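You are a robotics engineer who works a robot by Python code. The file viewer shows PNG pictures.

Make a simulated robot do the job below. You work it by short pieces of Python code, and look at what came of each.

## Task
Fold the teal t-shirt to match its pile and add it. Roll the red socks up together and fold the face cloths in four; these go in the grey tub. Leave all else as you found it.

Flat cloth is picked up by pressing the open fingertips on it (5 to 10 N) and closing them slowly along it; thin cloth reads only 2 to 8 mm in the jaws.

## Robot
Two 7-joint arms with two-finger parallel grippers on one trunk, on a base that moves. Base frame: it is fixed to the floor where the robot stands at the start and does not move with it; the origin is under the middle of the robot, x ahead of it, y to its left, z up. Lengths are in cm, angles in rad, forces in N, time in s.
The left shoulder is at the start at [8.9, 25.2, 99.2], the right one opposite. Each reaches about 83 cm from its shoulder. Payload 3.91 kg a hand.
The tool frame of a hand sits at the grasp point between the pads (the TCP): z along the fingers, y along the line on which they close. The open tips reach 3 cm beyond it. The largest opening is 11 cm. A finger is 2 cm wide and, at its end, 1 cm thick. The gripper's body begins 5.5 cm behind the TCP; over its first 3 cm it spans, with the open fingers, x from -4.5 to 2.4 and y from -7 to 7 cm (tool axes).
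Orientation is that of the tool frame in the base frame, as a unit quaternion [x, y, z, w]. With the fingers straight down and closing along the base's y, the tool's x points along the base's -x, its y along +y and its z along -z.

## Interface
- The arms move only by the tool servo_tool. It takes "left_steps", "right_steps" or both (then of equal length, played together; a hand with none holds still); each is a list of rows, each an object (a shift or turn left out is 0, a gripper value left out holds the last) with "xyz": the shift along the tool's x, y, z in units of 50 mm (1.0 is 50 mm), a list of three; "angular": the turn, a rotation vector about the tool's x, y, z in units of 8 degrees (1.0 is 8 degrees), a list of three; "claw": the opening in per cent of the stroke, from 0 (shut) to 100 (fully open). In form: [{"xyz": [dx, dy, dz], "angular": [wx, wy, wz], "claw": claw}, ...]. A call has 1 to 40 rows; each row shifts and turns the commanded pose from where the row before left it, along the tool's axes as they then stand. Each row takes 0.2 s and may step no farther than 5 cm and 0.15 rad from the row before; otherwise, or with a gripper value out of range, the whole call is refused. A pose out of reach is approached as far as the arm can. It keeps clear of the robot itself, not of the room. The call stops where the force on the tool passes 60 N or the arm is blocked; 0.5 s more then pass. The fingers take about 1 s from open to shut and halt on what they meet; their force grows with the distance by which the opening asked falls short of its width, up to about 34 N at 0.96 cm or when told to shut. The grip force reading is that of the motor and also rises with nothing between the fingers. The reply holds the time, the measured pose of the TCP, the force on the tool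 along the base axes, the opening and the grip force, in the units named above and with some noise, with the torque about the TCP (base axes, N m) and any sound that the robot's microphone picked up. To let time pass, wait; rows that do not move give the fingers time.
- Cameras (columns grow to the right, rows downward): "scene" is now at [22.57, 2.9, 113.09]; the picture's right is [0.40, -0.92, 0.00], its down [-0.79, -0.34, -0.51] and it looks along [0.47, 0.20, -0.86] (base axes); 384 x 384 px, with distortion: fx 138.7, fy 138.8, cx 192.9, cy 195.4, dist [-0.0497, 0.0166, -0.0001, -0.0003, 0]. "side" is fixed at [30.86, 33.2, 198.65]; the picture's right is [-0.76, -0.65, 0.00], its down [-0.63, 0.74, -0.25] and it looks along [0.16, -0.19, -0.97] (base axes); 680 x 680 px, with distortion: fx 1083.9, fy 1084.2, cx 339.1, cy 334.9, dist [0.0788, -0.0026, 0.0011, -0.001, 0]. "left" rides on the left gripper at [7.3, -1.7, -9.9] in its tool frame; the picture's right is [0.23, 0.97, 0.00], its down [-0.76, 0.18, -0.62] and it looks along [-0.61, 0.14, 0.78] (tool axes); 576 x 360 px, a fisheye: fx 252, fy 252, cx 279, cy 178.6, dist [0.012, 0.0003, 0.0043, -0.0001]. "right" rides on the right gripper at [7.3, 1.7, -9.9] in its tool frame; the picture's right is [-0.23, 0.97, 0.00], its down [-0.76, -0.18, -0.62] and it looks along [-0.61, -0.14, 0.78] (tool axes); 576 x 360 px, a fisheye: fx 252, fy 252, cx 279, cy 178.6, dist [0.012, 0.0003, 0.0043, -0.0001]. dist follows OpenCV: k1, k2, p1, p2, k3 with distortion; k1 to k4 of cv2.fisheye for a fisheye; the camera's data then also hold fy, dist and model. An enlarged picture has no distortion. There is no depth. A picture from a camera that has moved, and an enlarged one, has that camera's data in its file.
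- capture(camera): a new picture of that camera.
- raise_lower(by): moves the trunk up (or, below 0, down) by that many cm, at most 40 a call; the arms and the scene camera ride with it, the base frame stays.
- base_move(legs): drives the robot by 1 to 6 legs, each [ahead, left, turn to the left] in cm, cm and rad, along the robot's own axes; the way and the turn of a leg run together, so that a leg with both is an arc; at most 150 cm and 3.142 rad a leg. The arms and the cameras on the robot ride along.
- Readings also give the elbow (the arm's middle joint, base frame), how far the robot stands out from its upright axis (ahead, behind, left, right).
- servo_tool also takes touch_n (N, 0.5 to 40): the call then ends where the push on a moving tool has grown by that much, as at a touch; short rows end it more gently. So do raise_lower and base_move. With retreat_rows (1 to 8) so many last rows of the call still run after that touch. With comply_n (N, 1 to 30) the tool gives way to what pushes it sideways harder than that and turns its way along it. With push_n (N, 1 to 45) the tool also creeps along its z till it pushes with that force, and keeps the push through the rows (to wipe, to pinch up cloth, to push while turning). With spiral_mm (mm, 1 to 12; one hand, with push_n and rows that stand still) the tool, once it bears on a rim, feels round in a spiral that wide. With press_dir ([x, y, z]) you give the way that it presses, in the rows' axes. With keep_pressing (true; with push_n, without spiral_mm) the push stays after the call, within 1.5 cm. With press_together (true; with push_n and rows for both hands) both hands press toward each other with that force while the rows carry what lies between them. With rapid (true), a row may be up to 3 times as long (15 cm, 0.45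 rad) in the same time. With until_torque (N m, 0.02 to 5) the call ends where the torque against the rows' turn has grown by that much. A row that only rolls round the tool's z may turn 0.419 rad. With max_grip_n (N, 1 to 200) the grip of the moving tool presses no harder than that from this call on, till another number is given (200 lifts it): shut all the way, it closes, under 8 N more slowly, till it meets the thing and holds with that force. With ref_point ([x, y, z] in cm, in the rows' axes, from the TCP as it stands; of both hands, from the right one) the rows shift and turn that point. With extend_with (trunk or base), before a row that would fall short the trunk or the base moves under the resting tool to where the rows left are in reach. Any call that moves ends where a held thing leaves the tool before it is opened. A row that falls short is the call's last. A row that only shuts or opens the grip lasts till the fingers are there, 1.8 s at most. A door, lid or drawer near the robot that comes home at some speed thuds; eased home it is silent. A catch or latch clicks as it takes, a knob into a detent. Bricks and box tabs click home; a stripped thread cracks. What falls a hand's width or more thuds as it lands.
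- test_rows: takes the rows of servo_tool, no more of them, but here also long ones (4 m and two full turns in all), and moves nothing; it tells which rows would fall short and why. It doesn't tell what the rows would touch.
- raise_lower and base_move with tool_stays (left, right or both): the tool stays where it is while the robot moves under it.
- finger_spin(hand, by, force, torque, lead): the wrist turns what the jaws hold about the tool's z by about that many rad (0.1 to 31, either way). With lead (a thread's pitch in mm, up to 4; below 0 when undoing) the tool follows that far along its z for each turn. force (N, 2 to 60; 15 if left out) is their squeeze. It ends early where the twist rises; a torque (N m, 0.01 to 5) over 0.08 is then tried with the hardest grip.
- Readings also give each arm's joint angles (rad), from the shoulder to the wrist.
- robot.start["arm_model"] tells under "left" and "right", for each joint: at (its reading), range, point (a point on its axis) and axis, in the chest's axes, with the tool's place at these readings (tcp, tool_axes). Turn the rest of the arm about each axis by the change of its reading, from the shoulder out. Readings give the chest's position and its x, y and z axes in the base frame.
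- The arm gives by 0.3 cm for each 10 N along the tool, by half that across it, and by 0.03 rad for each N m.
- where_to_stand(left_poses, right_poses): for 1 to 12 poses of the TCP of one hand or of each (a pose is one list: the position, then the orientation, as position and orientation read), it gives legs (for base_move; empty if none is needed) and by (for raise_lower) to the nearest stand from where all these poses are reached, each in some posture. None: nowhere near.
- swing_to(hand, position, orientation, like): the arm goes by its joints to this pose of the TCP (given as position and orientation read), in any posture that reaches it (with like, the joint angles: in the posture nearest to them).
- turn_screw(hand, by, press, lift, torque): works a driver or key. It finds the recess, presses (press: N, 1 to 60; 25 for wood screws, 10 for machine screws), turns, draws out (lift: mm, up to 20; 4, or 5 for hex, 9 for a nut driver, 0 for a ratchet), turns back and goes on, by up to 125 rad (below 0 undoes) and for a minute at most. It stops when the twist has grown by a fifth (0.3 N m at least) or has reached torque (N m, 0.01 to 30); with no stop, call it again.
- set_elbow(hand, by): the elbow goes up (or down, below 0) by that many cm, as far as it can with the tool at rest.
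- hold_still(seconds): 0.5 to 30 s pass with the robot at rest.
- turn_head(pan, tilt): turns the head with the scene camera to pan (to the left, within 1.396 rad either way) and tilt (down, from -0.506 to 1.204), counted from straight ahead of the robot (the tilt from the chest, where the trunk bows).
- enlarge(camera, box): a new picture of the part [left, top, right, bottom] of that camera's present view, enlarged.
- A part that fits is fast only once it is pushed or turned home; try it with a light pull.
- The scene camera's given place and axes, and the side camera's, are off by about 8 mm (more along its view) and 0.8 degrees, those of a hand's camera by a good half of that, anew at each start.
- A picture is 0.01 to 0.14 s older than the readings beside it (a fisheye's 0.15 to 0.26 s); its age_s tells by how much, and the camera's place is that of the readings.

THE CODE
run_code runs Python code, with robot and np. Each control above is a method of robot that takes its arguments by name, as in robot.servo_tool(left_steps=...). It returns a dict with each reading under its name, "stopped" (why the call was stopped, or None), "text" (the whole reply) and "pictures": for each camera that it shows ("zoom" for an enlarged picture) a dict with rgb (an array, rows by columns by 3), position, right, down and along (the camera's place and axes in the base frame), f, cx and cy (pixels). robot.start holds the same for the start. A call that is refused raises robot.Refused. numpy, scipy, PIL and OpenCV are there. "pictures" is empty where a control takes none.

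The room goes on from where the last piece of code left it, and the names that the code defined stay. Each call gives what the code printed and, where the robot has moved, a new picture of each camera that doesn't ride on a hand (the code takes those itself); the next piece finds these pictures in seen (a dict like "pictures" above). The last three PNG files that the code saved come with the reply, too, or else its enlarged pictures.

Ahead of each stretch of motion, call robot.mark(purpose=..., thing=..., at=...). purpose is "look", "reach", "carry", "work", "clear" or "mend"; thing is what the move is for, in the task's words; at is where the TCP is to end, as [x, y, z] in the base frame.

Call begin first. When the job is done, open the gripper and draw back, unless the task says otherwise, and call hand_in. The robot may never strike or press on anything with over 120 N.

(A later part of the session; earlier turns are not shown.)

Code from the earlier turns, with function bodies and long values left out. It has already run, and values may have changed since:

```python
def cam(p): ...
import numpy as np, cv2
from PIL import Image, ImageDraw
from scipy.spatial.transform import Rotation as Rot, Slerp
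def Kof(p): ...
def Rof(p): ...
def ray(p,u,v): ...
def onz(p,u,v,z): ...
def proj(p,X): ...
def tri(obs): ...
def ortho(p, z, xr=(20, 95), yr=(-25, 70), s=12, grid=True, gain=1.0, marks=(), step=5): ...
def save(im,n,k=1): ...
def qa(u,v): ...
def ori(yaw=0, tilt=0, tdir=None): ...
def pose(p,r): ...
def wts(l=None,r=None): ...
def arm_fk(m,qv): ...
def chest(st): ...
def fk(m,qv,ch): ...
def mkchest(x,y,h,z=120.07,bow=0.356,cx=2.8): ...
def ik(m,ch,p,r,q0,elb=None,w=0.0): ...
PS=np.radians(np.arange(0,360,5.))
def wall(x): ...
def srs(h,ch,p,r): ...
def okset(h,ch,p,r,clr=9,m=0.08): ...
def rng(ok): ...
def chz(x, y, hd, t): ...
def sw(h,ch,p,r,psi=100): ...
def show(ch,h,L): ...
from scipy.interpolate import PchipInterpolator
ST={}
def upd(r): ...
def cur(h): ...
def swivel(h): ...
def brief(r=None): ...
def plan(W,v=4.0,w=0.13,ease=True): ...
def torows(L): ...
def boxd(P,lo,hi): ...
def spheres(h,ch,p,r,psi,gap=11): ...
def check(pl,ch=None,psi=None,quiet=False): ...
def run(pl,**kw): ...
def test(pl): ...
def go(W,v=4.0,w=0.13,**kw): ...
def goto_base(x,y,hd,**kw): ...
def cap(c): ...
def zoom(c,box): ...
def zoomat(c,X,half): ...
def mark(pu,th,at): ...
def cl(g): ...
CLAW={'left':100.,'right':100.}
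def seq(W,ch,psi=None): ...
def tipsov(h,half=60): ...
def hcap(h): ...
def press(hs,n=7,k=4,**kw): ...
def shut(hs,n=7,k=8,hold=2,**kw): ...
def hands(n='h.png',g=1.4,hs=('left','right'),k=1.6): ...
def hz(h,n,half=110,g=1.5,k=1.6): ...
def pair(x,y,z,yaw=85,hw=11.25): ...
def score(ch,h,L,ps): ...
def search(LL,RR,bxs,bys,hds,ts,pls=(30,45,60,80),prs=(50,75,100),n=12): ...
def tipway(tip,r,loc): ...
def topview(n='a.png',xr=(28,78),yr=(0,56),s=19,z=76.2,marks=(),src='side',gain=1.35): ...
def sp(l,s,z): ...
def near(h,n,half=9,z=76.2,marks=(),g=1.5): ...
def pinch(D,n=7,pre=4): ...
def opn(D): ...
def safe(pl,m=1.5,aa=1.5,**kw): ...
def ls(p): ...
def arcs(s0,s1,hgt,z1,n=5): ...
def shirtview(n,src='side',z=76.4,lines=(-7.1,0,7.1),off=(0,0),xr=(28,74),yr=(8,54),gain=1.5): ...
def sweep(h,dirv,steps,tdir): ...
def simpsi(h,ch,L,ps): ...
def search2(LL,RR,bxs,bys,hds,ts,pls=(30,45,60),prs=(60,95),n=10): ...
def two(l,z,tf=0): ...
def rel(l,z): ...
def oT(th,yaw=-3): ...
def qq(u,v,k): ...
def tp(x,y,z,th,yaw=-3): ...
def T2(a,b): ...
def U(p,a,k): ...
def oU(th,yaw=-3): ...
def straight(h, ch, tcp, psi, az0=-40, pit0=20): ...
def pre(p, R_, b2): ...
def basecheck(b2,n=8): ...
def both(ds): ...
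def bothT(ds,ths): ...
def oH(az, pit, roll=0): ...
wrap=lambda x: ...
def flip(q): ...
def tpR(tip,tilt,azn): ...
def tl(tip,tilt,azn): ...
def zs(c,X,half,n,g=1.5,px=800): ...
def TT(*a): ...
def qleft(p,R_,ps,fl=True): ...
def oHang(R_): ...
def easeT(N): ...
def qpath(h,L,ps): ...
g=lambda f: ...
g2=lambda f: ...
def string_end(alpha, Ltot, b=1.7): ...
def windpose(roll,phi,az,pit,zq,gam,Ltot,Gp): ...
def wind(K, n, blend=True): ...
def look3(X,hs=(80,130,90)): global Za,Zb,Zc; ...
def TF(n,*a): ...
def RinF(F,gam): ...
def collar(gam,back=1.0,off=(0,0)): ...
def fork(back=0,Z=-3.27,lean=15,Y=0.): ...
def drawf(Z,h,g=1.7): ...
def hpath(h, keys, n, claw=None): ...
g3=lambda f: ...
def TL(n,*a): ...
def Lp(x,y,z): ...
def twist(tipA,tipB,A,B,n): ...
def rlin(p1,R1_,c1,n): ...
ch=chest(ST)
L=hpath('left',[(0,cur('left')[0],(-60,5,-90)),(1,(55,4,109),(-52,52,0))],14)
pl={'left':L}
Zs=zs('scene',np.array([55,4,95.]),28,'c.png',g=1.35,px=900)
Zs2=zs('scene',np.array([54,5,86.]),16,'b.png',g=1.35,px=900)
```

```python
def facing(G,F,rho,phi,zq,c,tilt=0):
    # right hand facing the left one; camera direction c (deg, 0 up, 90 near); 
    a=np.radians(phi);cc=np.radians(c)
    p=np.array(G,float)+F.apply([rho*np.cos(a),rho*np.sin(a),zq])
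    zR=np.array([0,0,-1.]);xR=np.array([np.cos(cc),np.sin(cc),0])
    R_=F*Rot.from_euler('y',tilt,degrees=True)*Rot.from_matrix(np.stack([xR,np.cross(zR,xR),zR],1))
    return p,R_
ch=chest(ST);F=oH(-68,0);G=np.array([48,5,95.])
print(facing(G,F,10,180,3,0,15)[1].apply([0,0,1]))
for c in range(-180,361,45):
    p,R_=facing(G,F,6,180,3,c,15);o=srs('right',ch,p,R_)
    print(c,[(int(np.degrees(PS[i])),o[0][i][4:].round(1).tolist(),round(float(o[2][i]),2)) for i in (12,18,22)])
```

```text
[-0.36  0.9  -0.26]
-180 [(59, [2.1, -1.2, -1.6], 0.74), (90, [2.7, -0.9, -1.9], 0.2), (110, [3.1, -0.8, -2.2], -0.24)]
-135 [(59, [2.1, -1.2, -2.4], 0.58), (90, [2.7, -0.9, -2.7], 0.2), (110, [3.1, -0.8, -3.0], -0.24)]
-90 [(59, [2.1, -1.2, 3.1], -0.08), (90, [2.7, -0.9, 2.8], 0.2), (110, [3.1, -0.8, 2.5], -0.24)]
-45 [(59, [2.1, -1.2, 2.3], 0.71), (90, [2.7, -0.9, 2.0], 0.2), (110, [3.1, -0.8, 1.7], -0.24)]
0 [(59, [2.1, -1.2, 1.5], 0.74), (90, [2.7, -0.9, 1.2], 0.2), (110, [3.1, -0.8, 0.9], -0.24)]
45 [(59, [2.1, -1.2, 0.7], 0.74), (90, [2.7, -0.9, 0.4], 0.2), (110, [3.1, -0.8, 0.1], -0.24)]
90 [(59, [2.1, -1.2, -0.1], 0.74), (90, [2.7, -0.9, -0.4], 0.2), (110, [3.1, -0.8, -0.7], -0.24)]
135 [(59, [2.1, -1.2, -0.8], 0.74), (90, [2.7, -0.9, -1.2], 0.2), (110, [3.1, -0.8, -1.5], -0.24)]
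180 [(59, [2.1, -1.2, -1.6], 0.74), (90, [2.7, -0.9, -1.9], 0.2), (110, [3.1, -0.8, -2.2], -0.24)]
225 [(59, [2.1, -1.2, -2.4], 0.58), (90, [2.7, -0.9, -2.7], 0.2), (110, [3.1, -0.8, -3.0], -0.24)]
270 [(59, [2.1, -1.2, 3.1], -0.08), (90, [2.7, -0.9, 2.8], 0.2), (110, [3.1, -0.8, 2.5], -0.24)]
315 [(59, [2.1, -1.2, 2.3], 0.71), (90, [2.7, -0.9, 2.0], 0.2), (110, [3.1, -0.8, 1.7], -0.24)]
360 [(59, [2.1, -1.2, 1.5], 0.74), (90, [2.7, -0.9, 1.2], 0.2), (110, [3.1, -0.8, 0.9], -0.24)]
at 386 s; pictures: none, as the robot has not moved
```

```python
def toH(R_):
    d=R_.apply([0,0,1]);az=np.degrees(np.arctan2(d[1],d[0]));pit=np.degrees(np.arcsin(-d[2]))
    r=(oH(az,pit).inv()*R_).as_rotvec()[2];return np.array([az,pit,np.degrees(r)])
print(toH(cur('right')[1]),toH(cur('left')[1]))
G0=np.array([51,-2,112.]);F0=oH(-66,0)
pR,RR=facing(G0,F0,7,180,15,0,15);print(pR,toH(RR))
for c in (45,90,135): print(c,toH(facing(G0,F0,7,180,15,c,15)[1]))
def rep(h,p,R_,ch=None,idx=(9,12,15,18,21,24,27)):
    o=srs(h,ch or chest(ST),np.array(p,float),R_)
    if o is None: print('oor');return
    Q,E,mg,W=o;print(h,np.round(p,0),'W',W.round(0),'maxEy',E[:,1].max().round(1),[(int(round(np.degrees(PS[i]))),round(float(mg[i]),2)) for i in idx])
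for w in (0,90,180,270,315,360):
    rep('left',G0+[0,0,-18*min(w/250,1)],oH(-66,8,-w))
G1=G0+[0,0,-18]
for rho,phi,c in ((24,180,0),):
    rep('right',*facing(G0,F0,rho,phi,3,c,15))
for rho,phi,c in ((13,200,15),(12,270,80),(9,360,160),(6,450,230)):
    rep('right',*facing(G1,F0,rho,phi,3,c,15))
```

```text
[ 145.39   81.8  -159.84] [-51.9   52.09   0.04]
[ 57.1 -15.7 105. ] [114.  15.   0.]
45 [114.  15. -45.]
90 [114.  15. -90.]
135 [ 114.   15. -135.]
Traceback (most recent call last):
  File "code160", line 13, in <module>
    rep('left',G0+[0,0,-18*min(w/250,1)],oH(-66,8,-w))
    ~~~^^^^^^^^^^^^^^^^^^^^^^^^^^^^^^^^^^^^^^^^^^^^^^^
  File "code160", line 9, in rep
    o=srs(h,ch or chest(ST),np.array(p,float),R_)
TypeError: loop of ufunc does not support argument 0 of type scipy.spatial.transform._rotation.Rotation which has no callable sqrt method
at 386 s; pictures: none, as the robot has not moved
```

```python
F0=np.array([-3,0,-30.71])
FA=oH(-66,0)
for w in (0,90,180,270,315,360):
    rep('left',G0+[0,0,-18*min(w/250,1)],oH(-66,8,-w))
G1=G0+[0,0,-18]
for rho,phi,c in ((24,180,0),):
    rep('right',*facing(G0,FA,rho,phi,3,c,15))
for rho,phi,c in ((13,200,15),(12,270,80),(9,360,160),(6,450,230)):
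    rep('right',*facing(G1,FA,rho,phi,3,c,15))
LL=hpath('left',[(0,cur('left')[0],toH(cur('left')[1])),(1,G0,(-66,8,0))],28)
LR=hpath('right',[(0,cur('right')[0],toH(cur('right')[1])),(0.5,(57.5,-15,99),(125,45,-80)),(1,pR,(114,15,0))],28,claw=cl(5))
pl={'left':LL,'right':LR};print(safe(pl,m=0.5,psi={'right':90}))
```

```text
left [ 51.  -2. 112.] W [ 43.  15. 115.] maxEy 44.3 [(45, -0.01), (60, -0.02), (75, 0.46), (90, 0.65), (105, 0.63), (120, 0.42), (135, 0.24)]
left [ 51.  -2. 106.] W [ 43.  15. 108.] maxEy 43.6 [(45, 0.61), (60, 0.68), (75, 0.71), (90, 0.69), (105, 0.55), (120, 0.35), (135, 0.17)]
left [51. -2. 99.] W [ 43.  15. 102.] maxEy 42.4 [(45, 0.61), (60, 0.67), (75, 0.68), (90, 0.48), (105, 0.32), (120, 0.2), (135, 0.09)]
left [51. -2. 94.] W [43. 15. 97.] maxEy 41.0 [(45, 0.6), (60, 0.64), (75, 0.65), (90, 0.61), (105, 0.44), (120, 0.24), (135, 0.04)]
left [51. -2. 94.] W [43. 15. 97.] maxEy 41.0 [(45, 0.6), (60, 0.64), (75, 0.65), (90, 0.61), (105, 0.44), (120, 0.24), (135, 0.04)]
left [51. -2. 94.] W [43. 15. 97.] maxEy 41.0 [(45, 0.6), (60, 0.64), (75, 0.65), (90, 0.61), (105, 0.44), (120, 0.24), (135, 0.04)]
right [52. -5. 88.] W [ 60. -22.  93.] maxEy -3.5 [(45, 0.45), (60, 0.6), (75, 0.5), (90, 0.25), (105, -0.02), (120, -0.25), (135, 0.03)]
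right [56. -3. 82.] W [ 64. -20.  87.] maxEy -10.3 [(45, 0.41), (60, 0.5), (75, 0.46), (90, 0.2), (105, -0.06), (120, -0.23), (135, 0.03)]
right [63.  0. 94.] W [ 71. -17.  99.] maxEy -7.7 [(45, 0.4), (60, 0.49), (75, 0.38), (90, 0.12), (105, -0.14), (120, -0.16), (135, 0.1)]
right [ 52.  -5. 103.] W [ 60. -22. 108.] maxEy 1.2 [(45, 0.48), (60, 0.64), (75, 0.43), (90, 0.19), (105, -0.09), (120, -0.18), (135, -0.07)]
right [47. -7. 94.] W [ 54. -24.  99.] maxEy 0.1 [(45, 0.45), (60, 0.58), (75, 0.45), (90, 0.28), (105, 0.04), (120, -0.26), (135, 0.01)]
max step 0.03 0.3
max step 0.144 0.9
left rows 28 margin (np.float64(-0.0), 0, array([ 2.4 , -0.09, -2.38,  1.71,  2.26, -0.15, -3.  ])) out of reach [] {}
right rows 28 margin (np.float64(0.16), 28, array([ 1.19,  1.12, -1.25,  1.39,  2.7 , -1.45,  1.38])) out of reach [] {'shelf': (-0.2, 'wrist', 7), 'tub': (3.2, 'wrist', 4)}
arm-arm (np.float64(13.1), 'cam', 'wrist', 0)
NOT SAFE
False
at 386 s; pictures: scene, side
```

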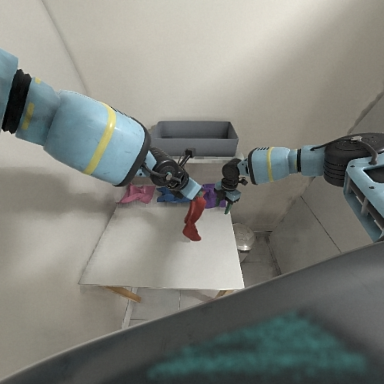

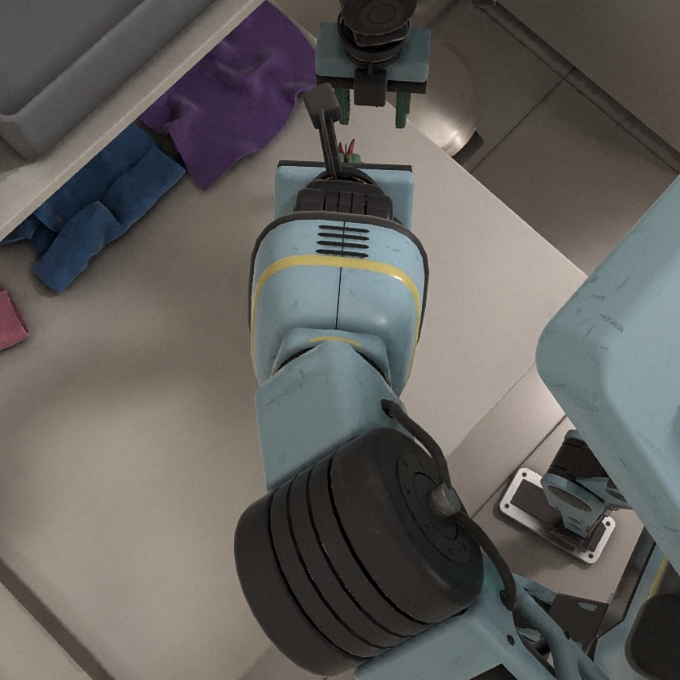

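```python
wrap=lambda x:(x+np.pi)%(2*np.pi)-np.pi
def wq(h,p,R_,idx=(6,9,12,15,18,21,24,27,30)):
    Q,E,mg,W=srs(h,chest(ST),np.array(p,float),R_)
    for i in idx: print('  psi',i*5,Q[i].round(2),'flip',wrap(Q[i][4]+np.pi).round(2),wrap(Q[i][6]+np.pi).round(2),'E',E[i].round(0))
for az,pit in((-66,8),(-50,8)):
  for w,p in((0,G0),(315,G1)):
    print(az,pit,w);wq('left',p,oH(az,pit,-w))
```

```text
-66 8 0
  psi 30 [ 0.8   0.07 -0.86  1.86  1.01 -0.78  2.83] flip -2.14 -0.32 E [25. 35. 99.]
  psi 45 [ 0.96  0.19 -1.05  1.86  1.01 -0.59  3.01] flip -2.13 -0.13 E [ 28.  39. 103.]
  psi 60 [ 1.15  0.27 -1.26  1.86  0.93 -0.41 -3.02] flip -2.21 0.12 E [ 30.  42. 108.]
  psi 75 [ 1.36  0.31 -1.48  1.86  0.63 -0.26 -2.54] flip -2.52 0.6 E [ 32.  44. 113.]
  psi 90 [ 1.57  0.31 -1.71  1.86 -0.18 -0.2  -1.57] flip 2.96 1.57 E [ 34.  44. 119.]
  psi 105 [ 1.78  0.26 -1.94  1.86 -0.79 -0.31 -0.79] flip 2.35 2.35 E [ 35.  43. 125.]
  psi 120 [ 1.96  0.16 -2.14  1.86 -0.98 -0.48 -0.43] flip 2.17 2.71 E [ 36.  40. 131.]
  psi 135 [ 2.12  0.04 -2.32  1.86 -1.01 -0.66 -0.21] flip 2.13 2.93 E [ 35.  36. 136.]
  psi 150 [ 2.26 -0.11 -2.49  1.86 -0.99 -0.85 -0.04] flip 2.15 3.1 E [ 34.  31. 139.]
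-66 8 315
  psi 30 [ 0.61  0.11 -0.97  1.52  1.46 -0.49  1.32] flip -1.68 -1.82 E [20. 35. 96.]
  psi 45 [ 0.77  0.19 -1.19  1.52  1.64 -0.31  1.33] flip -1.5 -1.81 E [23. 38. 98.]
  psi 60 [ 0.94  0.24 -1.42  1.52  2.05 -0.13  1.09] flip -1.09 -2.05 E [ 26.  40. 102.]
  psi 75 [ 1.12  0.25 -1.66  1.52 -2.18 -0.11 -0.78] flip 0.96 2.36 E [ 29.  41. 106.]
  psi 90 [ 1.29  0.21 -1.9   1.52 -1.67 -0.28 -1.12] flip 1.48 2.02 E [ 32.  41. 110.]
  psi 105 [ 1.45  0.14 -2.12  1.52 -1.48 -0.47 -1.12] flip 1.66 2.02 E [ 35.  39. 114.]
  psi 120 [ 1.59  0.03 -2.33  1.52 -1.34 -0.65 -1.06] flip 1.8 2.08 E [ 36.  36. 118.]
  psi 135 [ 1.7  -0.1  -2.52  1.52 -1.22 -0.83 -0.98] flip 1.92 2.16 E [ 37.  32. 122.]
  psi 150 [ 1.79 -0.25 -2.7   1.52 -1.09 -1.   -0.89] flip 2.05 2.25 E [ 38.  28. 124.]
-50 8 0
  psi 30 [ 0.76  0.06 -0.95  1.98  0.41 -0.79 -2.96] flip -2.73 0.18 E [24. 34. 98.]
  psi 45 [ 0.94  0.17 -1.13  1.98  0.32 -0.7  -2.65] flip -2.82 0.5 E [ 27.  38. 102.]
  psi 60 [ 1.14  0.24 -1.32  1.98  0.17 -0.65 -2.29] flip -2.97 0.85 E [ 30.  41. 107.]
  psi 75 [ 1.36  0.27 -1.53  1.98  0.   -0.63 -1.92] flip -3.14 1.23 E [ 33.  43. 113.]
  psi 90 [ 1.58  0.25 -1.75  1.98 -0.17 -0.65 -1.54] flip 2.97 1.61 E [ 35.  43. 119.]
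  psi 105 [ 1.78  0.2  -1.95  1.98 -0.32 -0.7  -1.18] flip 2.83 1.96 E [ 36.  41. 126.]
  psi 120 [ 1.97  0.1  -2.13  1.98 -0.41 -0.79 -0.87] flip 2.73 2.27 E [ 36.  38. 131.]
  psi 135 [ 2.14 -0.03 -2.29  1.98 -0.47 -0.88 -0.6 ] flip 2.67 2.55 E [ 35.  34. 136.]
  psi 150 [ 2.29 -0.18 -2.43  1.98 -0.49 -0.99 -0.35] flip 2.66 2.8 E [ 34.  29. 140.]
-50 8 315
  psi 30 [ 0.57  0.13 -1.07  1.64  0.46 -0.28  2.31] flip -2.68 -0.83 E [18. 35. 95.]
  psi 45 [ 0.74  0.2  -1.29  1.64 -0.11 -0.24  3.08] flip 3.03 -0.06 E [22. 38. 98.]
  psi 60 [ 0.93  0.24 -1.51  1.64 -0.6  -0.32 -2.52] flip 2.54 0.63 E [ 26.  40. 101.]
  psi 75 [ 1.11  0.22 -1.74  1.64 -0.81 -0.45 -2.11] flip 2.33 1.03 E [ 29.  40. 105.]
  psi 90 [ 1.29  0.17 -1.97  1.64 -0.87 -0.59 -1.84] flip 2.27 1.3 E [ 32.  40. 110.]
  psi 105 [ 1.46  0.08 -2.17  1.64 -0.86 -0.75 -1.64] flip 2.28 1.51 E [ 35.  37. 114.]
  psi 120 [ 1.6  -0.03 -2.36  1.64 -0.81 -0.89 -1.45] flip 2.33 1.69 E [ 37.  34. 118.]
  psi 135 [ 1.72 -0.18 -2.54  1.64 -0.74 -1.03 -1.28] flip 2.4 1.86 E [ 38.  30. 122.]
  psi 150 [ 1.81 -0.34 -2.7   1.64 -0.65 -1.16 -1.11] flip 2.5 2.03 E [ 37.  25. 125.]
at 386 s; pictures: none, as the robot has not moved
```

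```python
LL=hpath('left',[(0,cur('left')[0],toH(cur('left')[1])),(1,G0,(-66,8,0))],29)
LR=hpath('right',[(0,cur('right')[0],toH(cur('right')[1])),(0.2,(57.5,-13,93.5),(137,68,-128)),(0.5,(55.5,-15.5,98),(125,45,-80)),(1,pR,(114,15,0))],29,claw=cl(5))
pl={'left':LL,'right':LR}
if safe(pl,m=0.5,psi={'right':90}):
    mark('reach','red socks',pR)
    r=run(pl)
    X=G0+[1,-3,-13]
    Za=zs('side',G0+[1,-4,-4],110,'a.png');Zc=zs('right',X,150,'b.png',g=1.5);Zs=zs('scene',X,40,'c.png',g=1.4)
```

```text
max step 0.029 0.3
max step 0.134 1.2
left rows 29 margin (np.float64(-0.0), 0, array([ 2.4 , -0.09, -2.38,  1.71,  2.26, -0.15, -3.  ])) out of reach [] {}
right rows 29 margin (np.float64(0.16), 29, array([ 1.19,  1.12, -1.25,  1.39,  2.7 , -1.45,  1.38])) out of reach [] {'shelf': (0.9, 'wrist', 0), 'tub': (4.0, 'wrist', 0)}
arm-arm (np.float64(13.1), 'cam', 'wrist', 0)
l [ 50.96  -2.02 111.85] z [ 0.4  -0.91 -0.15] F [ 0.2  0.3 -0.5] gap 0.35 grip 33.6 E [ 35.57  38.9  132.8 ] sw 125 q [ 2.02  0.12 -2.21  1.86 -1.01 -0.54 -0.34]
r [ 57.07 -15.74 104.97] z [-0.39  0.88 -0.26] F [-0.3  0.1  0.7] gap 5.05 grip 0.2 E [ 36.99 -43.9  118.2 ] sw 95 q [ 1.27  1.13 -1.38  1.4   2.75 -1.44  1.34]
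  > left joints allow a turn about the tool's z of: [2.967, -6.283]
  > right joints allow a turn about the tool's z of: [1.745, -4.712]
  > stops so far: 2
at 394 s; pictures: scene, side, a.png, b.png, c.png
```

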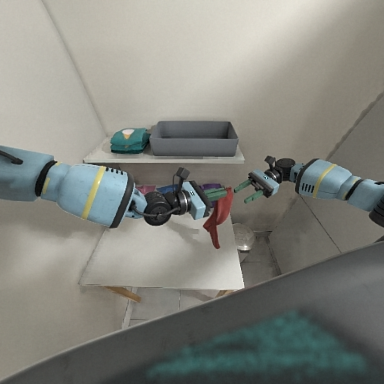

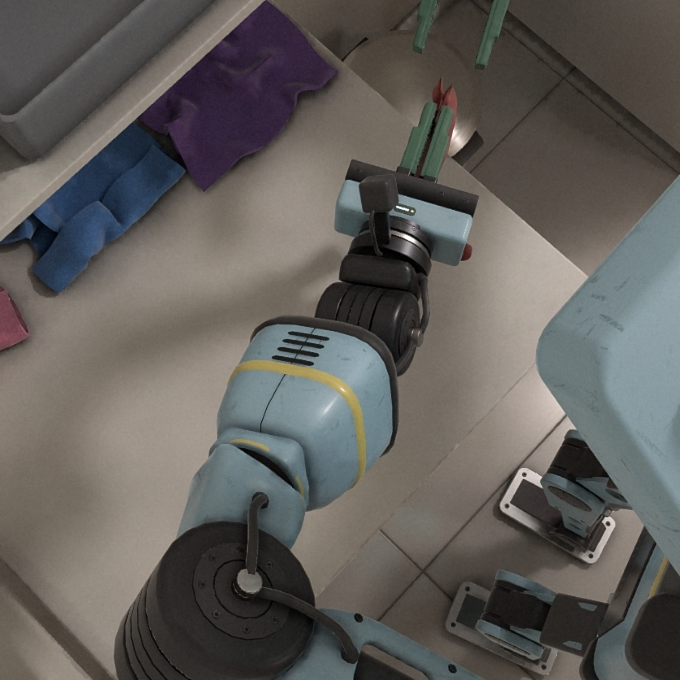

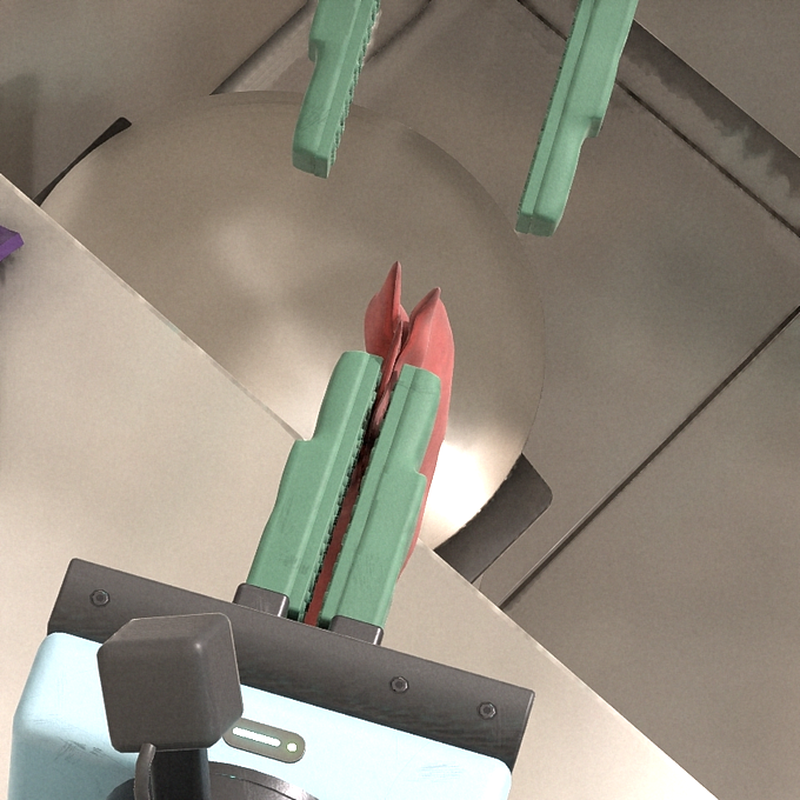

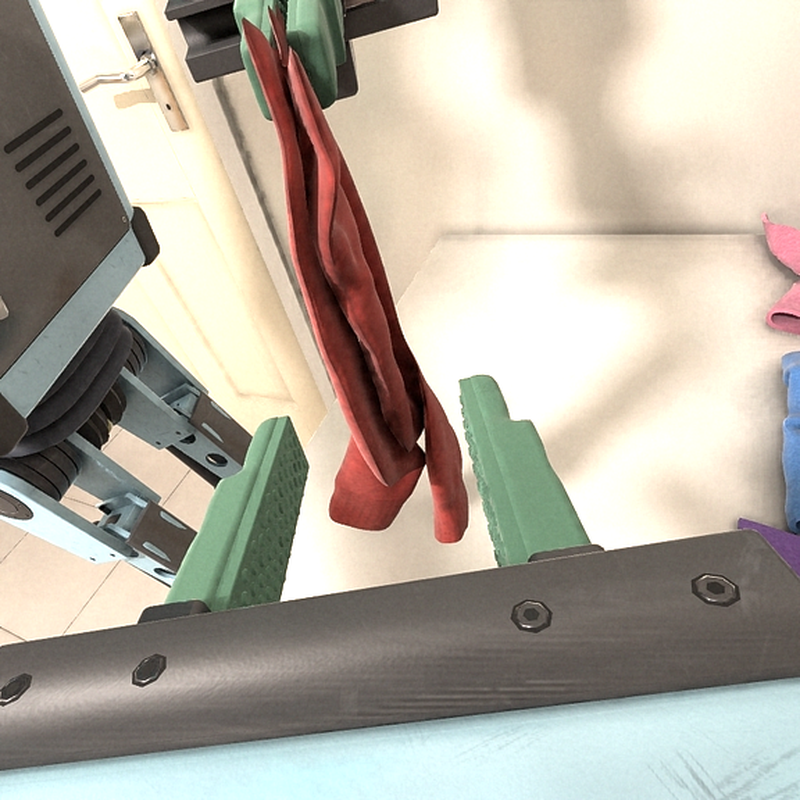

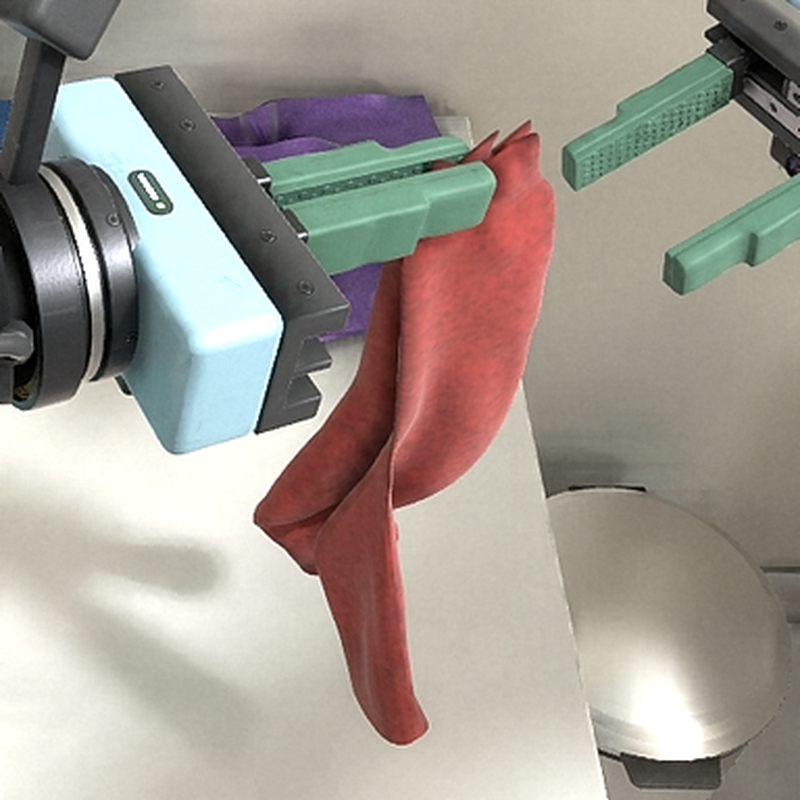

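```python
Zc=zs('right',G0+[-1,1,-19],60,'b.png',g=1.5);Zs=zs('scene',G0+[-1,0,-17],22,'c.png',g=1.4)
def inF(X,G=None,F=None):
    return ((F or FA).inv().apply(np.array(X)-(cur('left')[0] if G is None else G))).round(1)
# draw a grid of the left hand's vertical plane into the scene zoom
im=np.array(Image.open('c.png').convert('RGB'))
for zz in range(-8,9,2):
    P=np.array([cur('left')[0]+FA.apply([-d,0,zz]) for d in range(0,32)]);uv=proj(Zs,P)*Zs['k']
    cv2.polylines(im,[uv.astype(np.int32)],False,(255,255,0) if zz else (0,255,0),1)
for d in range(0,32,4):
    P=np.array([cur('left')[0]+FA.apply([-d,0,zz]) for zz in range(-8,9)]);uv=proj(Zs,P)*Zs['k']
    cv2.polylines(im,[uv.astype(np.int32)],False,(255,255,0),1);cv2.putText(im,str(d),tuple(uv[-1].astype(int)),0,.6,(0,0,255),2)
save(im,'a.png')
```

```text
at 394 s; pictures: b.png, c.png, a.png
```

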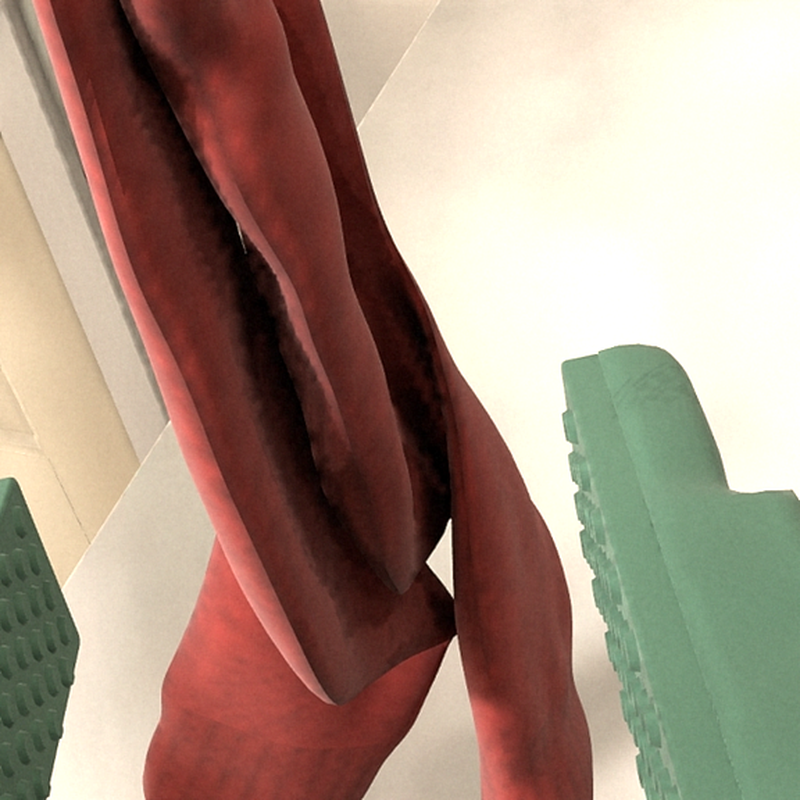

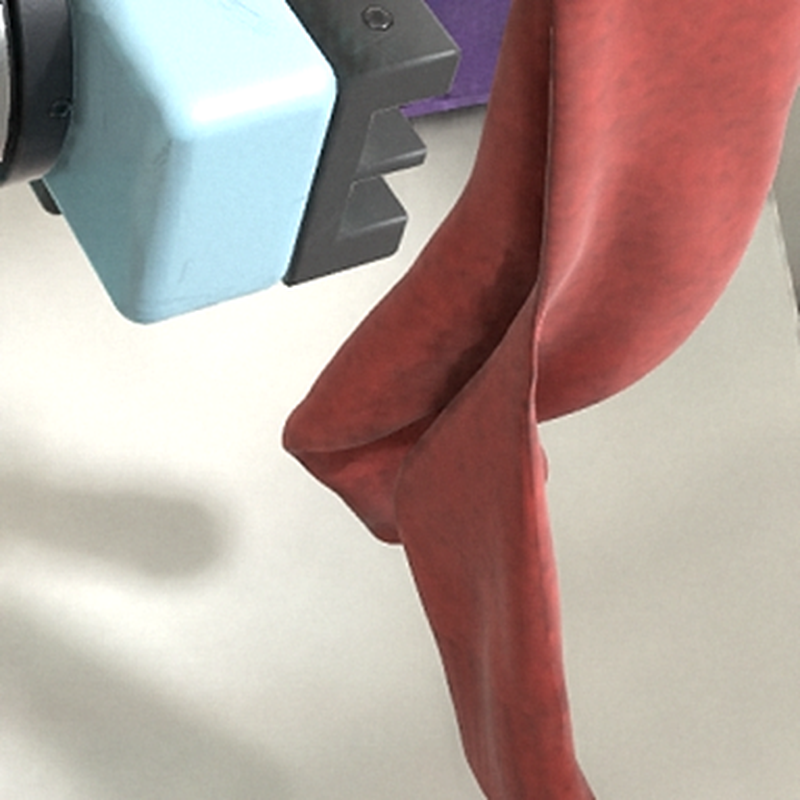

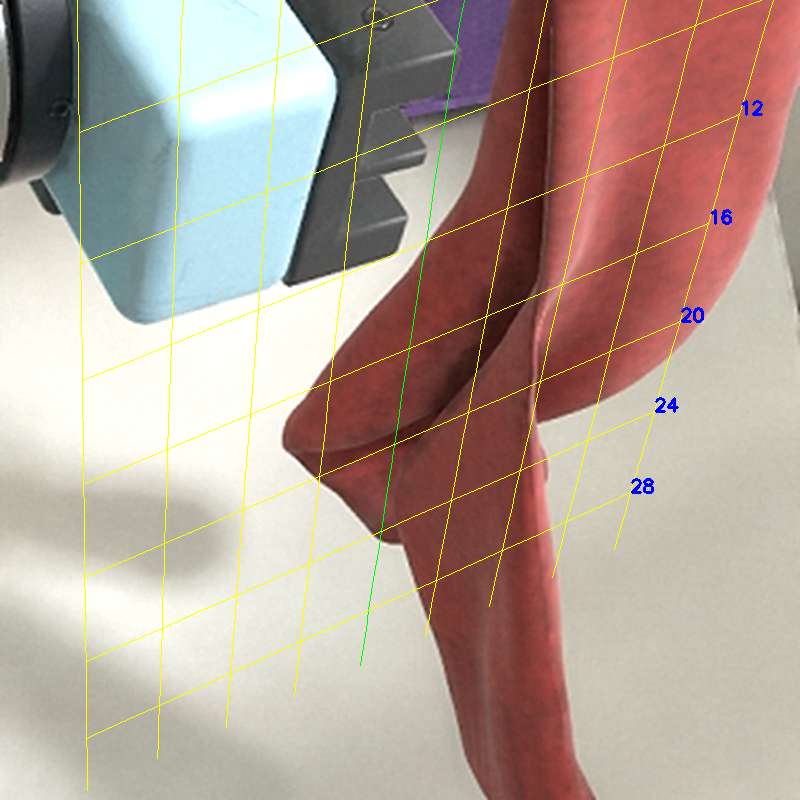

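```python
def drawf2(Z,n,hs=('left','right')):
    im=np.array(Image.open(n).convert('RGB'))
    for h in hs:
        p,R_=cur(h);gp=ST[h+'_finger_gap']/2
        for sg in(-1,1):
            for zz in (3,):
                P=np.array([p+R_.apply([x,sg*y,zz]) for x,y in((-1,gp),(1,gp),(1,gp+1),(-1,gp+1))])
                cv2.polylines(im,[(proj(Z,P)*Z['k']).astype(np.int32)],True,(255,0,255),1)
    save(im,n)
Zs=zs('scene',G0+[2,-5,-6],24,'c.png',g=1.4);drawf2(Zs,'c.png')
Zc=zs('right',G0+[0,0,-14],165,'b.png',g=1.5);drawf2(Zc,'b.png')
Za=zs('side',G0+[1,-4,-4],110,'a.png');drawf2(Za,'a.png')
```

```text
at 394 s; pictures: c.png, b.png, a.png
```

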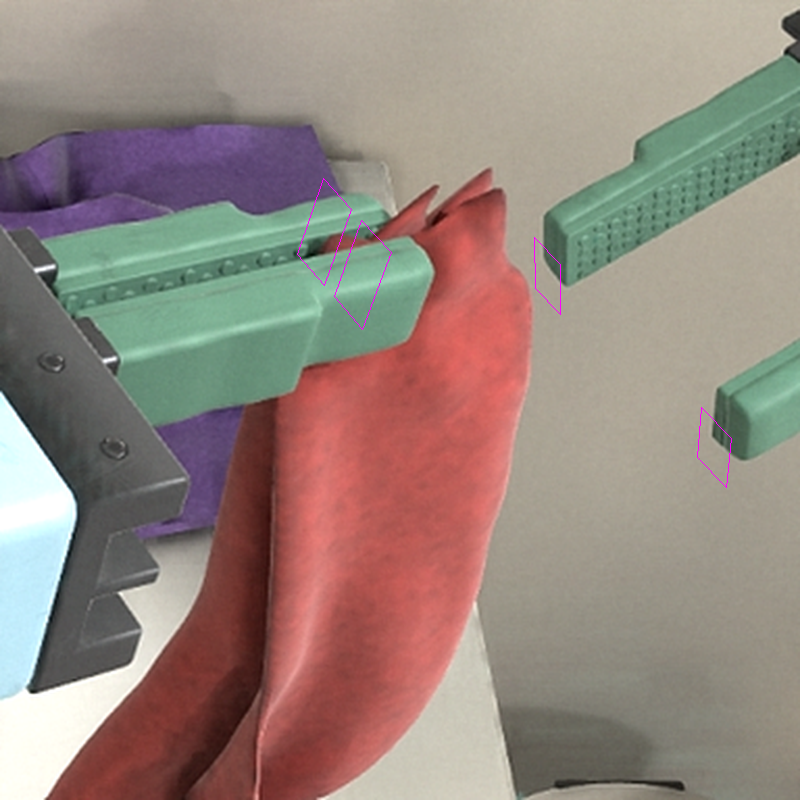

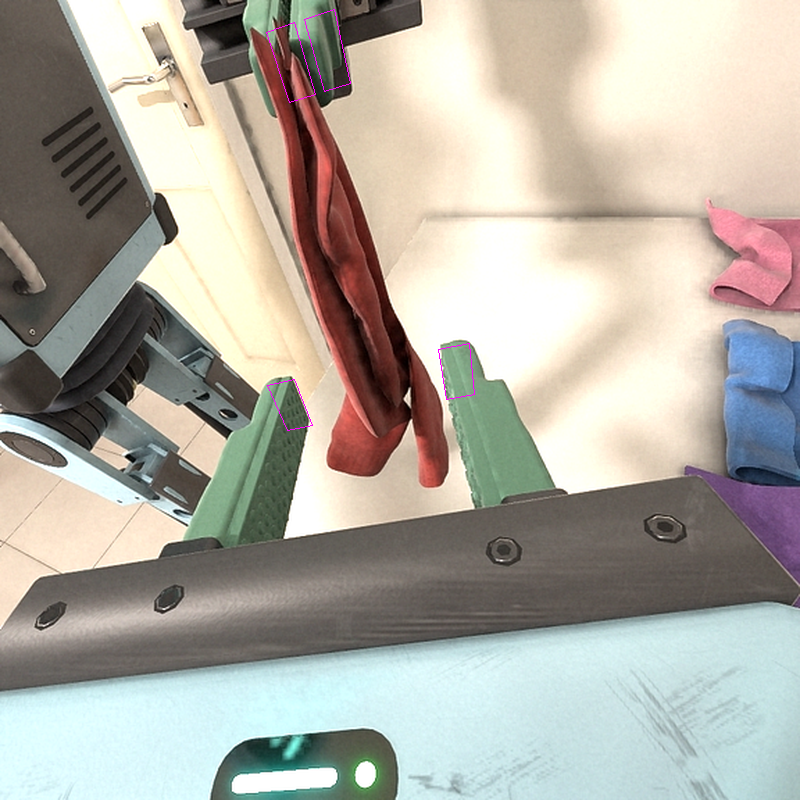

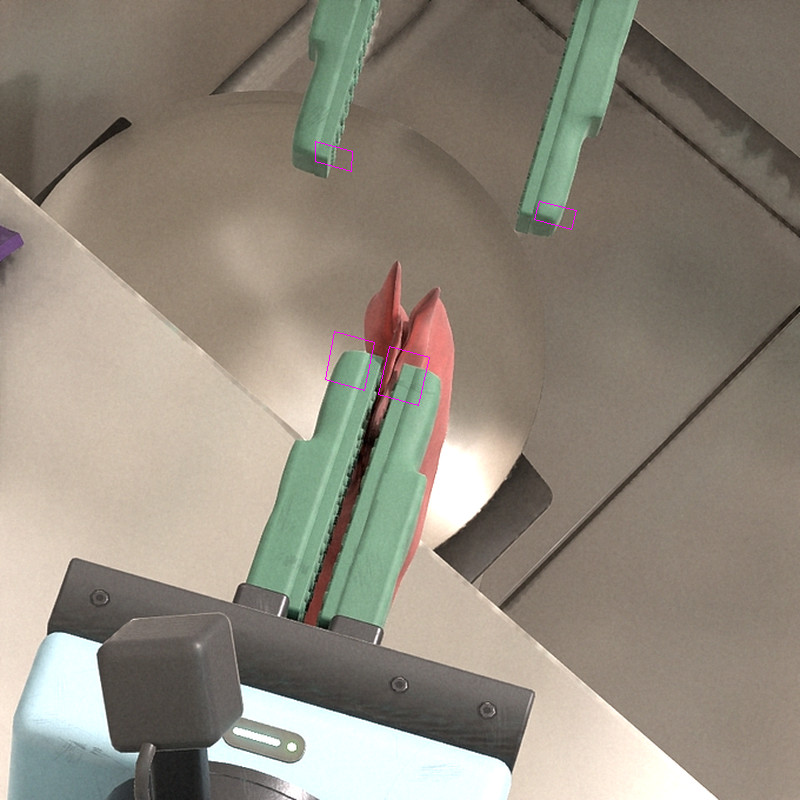

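```python
def fpath(keys,n,h='right'):
    # keys: (fraction, G, rho, phi, zq, c, tilt, gap)
    fs=easeT(n);Fk=[k[0] for k in keys];A=PchipInterpolator(Fk,np.array([list(k[1])+list(k[2:]) for k in keys],float))(fs)
    L=[(*facing(a[:3],FA,a[3],a[4],a[5],a[6],a[7]),cl(a[8])) for a in A]
    p,R_=cur(h);dp=p-L[0][0];dR=(R_*L[0][1].inv()).as_rotvec()
    L=[(a+dp*(1-f),Rot.from_rotvec(dR*(1-f))*b,c) for (a,b,c),f in zip(L,fs)];L[0]=(L[0][0],L[0][1],CLAW[h])
    print('start off',dp.round(1),np.degrees(np.linalg.norm(dR)).round(0),'max step',round(max((x[1].inv()*y[1]).magnitude() for x,y in zip(L[:-1],L[1:])),3));return L
DO=FA.apply([0,0.8,0]);GA=cur('left')[0]+DO
LR=fpath([(0,GA,7,180,15,0,15,5),(0.45,GA,9,180,2.5,0,15,4.6),(0.62,GA,10.5,180,0.7,0,15,1.6),(1,GA,16.5,180,-0.7,0,15,1.4)],20)
pl={'right':LR}
if safe(pl,m=1,aa=0.5):
    mark('work','red socks',LR[-1][0])
    r=run(pl)
    Zc=zs('right',cur('right')[0],130,'b.png',g=1.5);Zs=zs('scene',G0+[0,-1,-17],32,'c.png',g=1.4)
```

```text
start off [0.7 0.3 0.1] 0.0 max step 0.0
right rows 20 margin (np.float64(0.09), 1, array([ 1.31,  1.13, -1.44,  1.43,  2.77, -1.4 ,  1.33])) out of reach [] {'shelf': (4.3, 'body', 0)}
arm-arm (np.float64(11.2), 'body', 'cam', 17)
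l [ 50.95  -2.01 111.93] z [ 0.4  -0.91 -0.15] F [ 0.2  0.4 -1. ] gap 0.35 grip 34.4 E [ 35.61  38.91 132.89] sw 125 q [ 2.02  0.12 -2.21  1.86 -1.   -0.54 -0.34]
r [50.1  -1.71 95.44] z [-0.39  0.88 -0.26] F [-0.4 -0.1  1.1] gap 1.38 grip 0.1 E [ 37.9  -39.78 111.1 ] sw 85 q [ 1.01  0.94 -1.32  1.61  2.58 -1.02  1.36]
  > right joints allow a turn about the tool's z of: [1.745, -4.712]
  > stops so far: 2
at 399 s; pictures: scene, side, b.png, c.png
```

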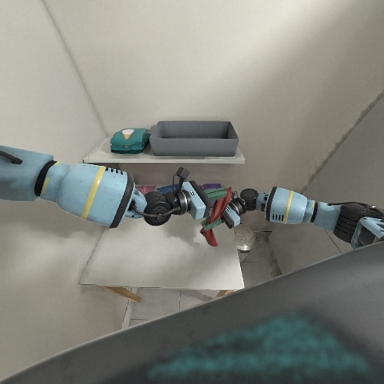

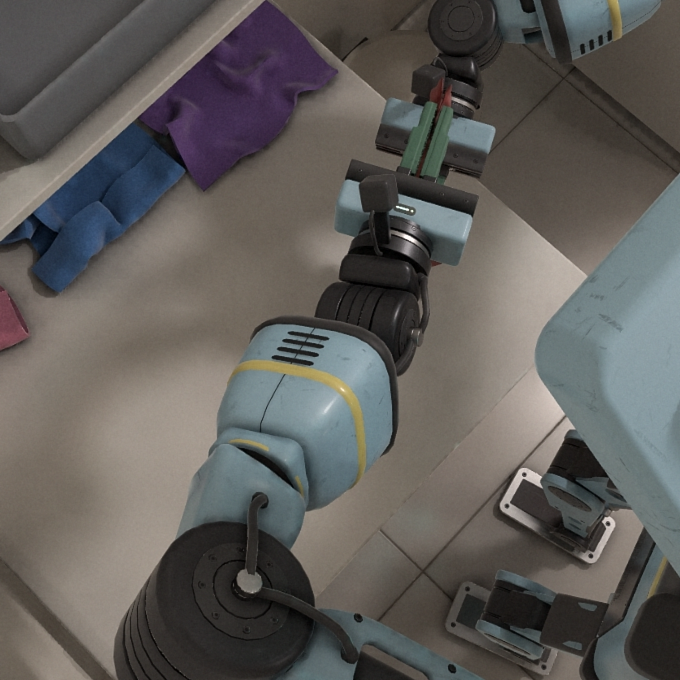

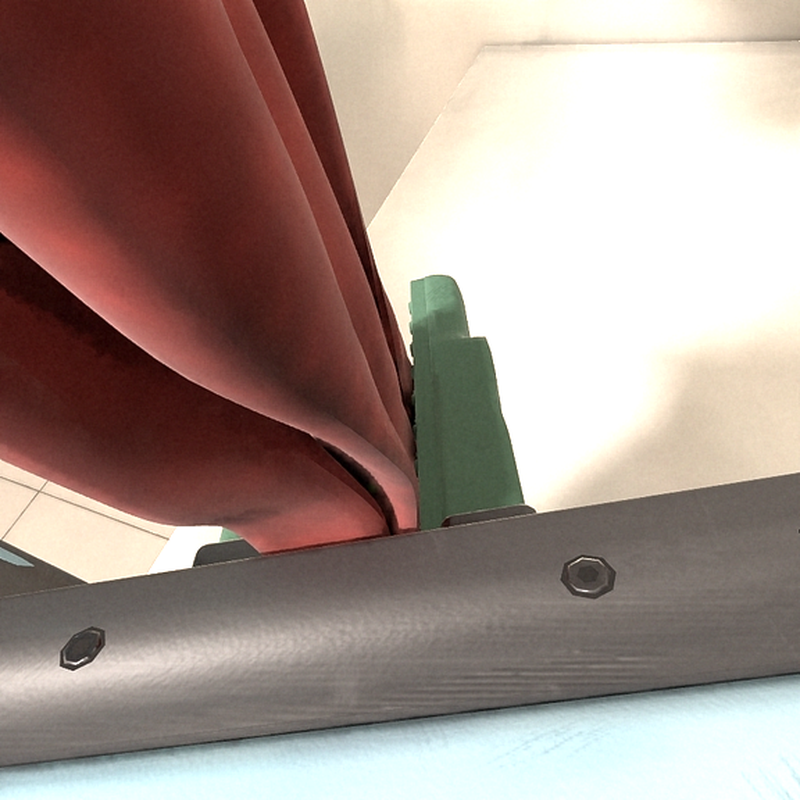

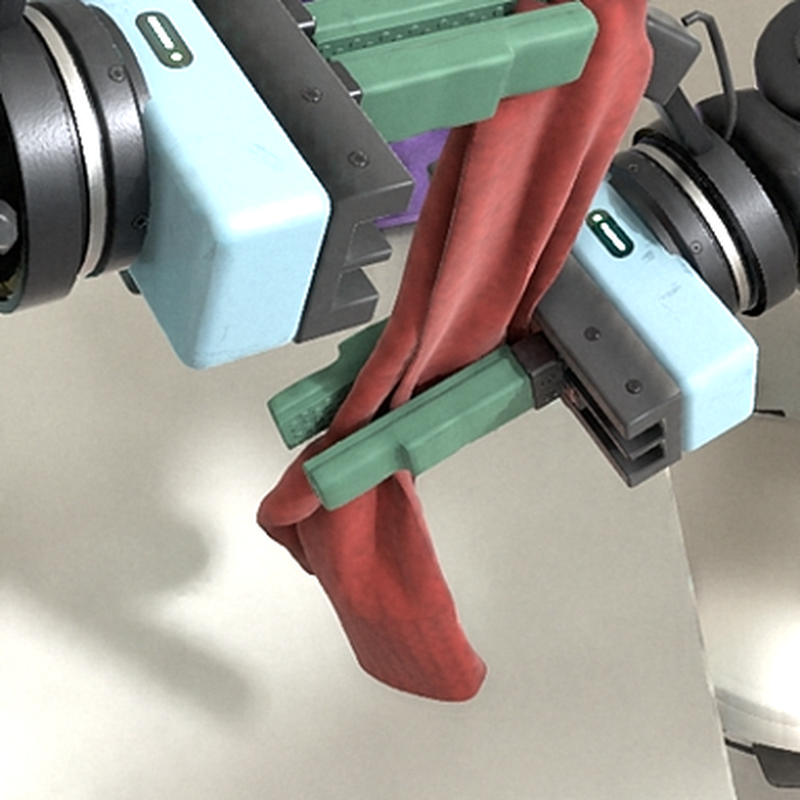

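```python
LR=fpath([(0,GA,16.5,180,-0.7,0,15,1.4),(1,GA,22,180,-1.2,0,15,1.1)],8)
pl={'right':LR}
if safe(pl,m=1,aa=0.5):
    mark('work','red socks',LR[-1][0])
    r=run(pl)
    Zc=zs('right',cur('right')[0],130,'b.png',g=1.5);Zs=zs('scene',G0+[0,-1,-21],26,'c.png',g=1.4);Zb=zs('left',cur('right')[0],120,'a.png',g=1.7)
```

```text
start off [ 0.2 -0.   0.1] 0.0 max step 0.001
right rows 8 margin (np.float64(0.33), 0, array([ 0.97,  0.93, -1.25,  1.61,  2.53, -1.04,  1.39])) out of reach [] {}
arm-arm (np.float64(11.6), 'body', 'cam', 0)
l [ 50.98  -2.02 111.96] z [ 0.4  -0.91 -0.14] F [ 0.1  0.4 -0.5] gap 0.35 grip 33.8 E [ 35.61  38.91 132.89] sw 125 q [ 2.03  0.12 -2.21  1.86 -1.   -0.54 -0.34]
r [49.7  -1.23 89.76] z [-0.39  0.88 -0.26] F [-0.6  0.4  0.8] gap 1.08 grip 0.6 E [ 37.3  -37.71 107.68] sw 85 q [ 0.9   0.84 -1.27  1.47  2.53 -1.06  1.27]
  > right joints allow a turn about the tool's z of: [1.92, -4.538]
  > stops so far: 2
at 402 s; pictures: scene, side, b.png, c.png, a.png
```

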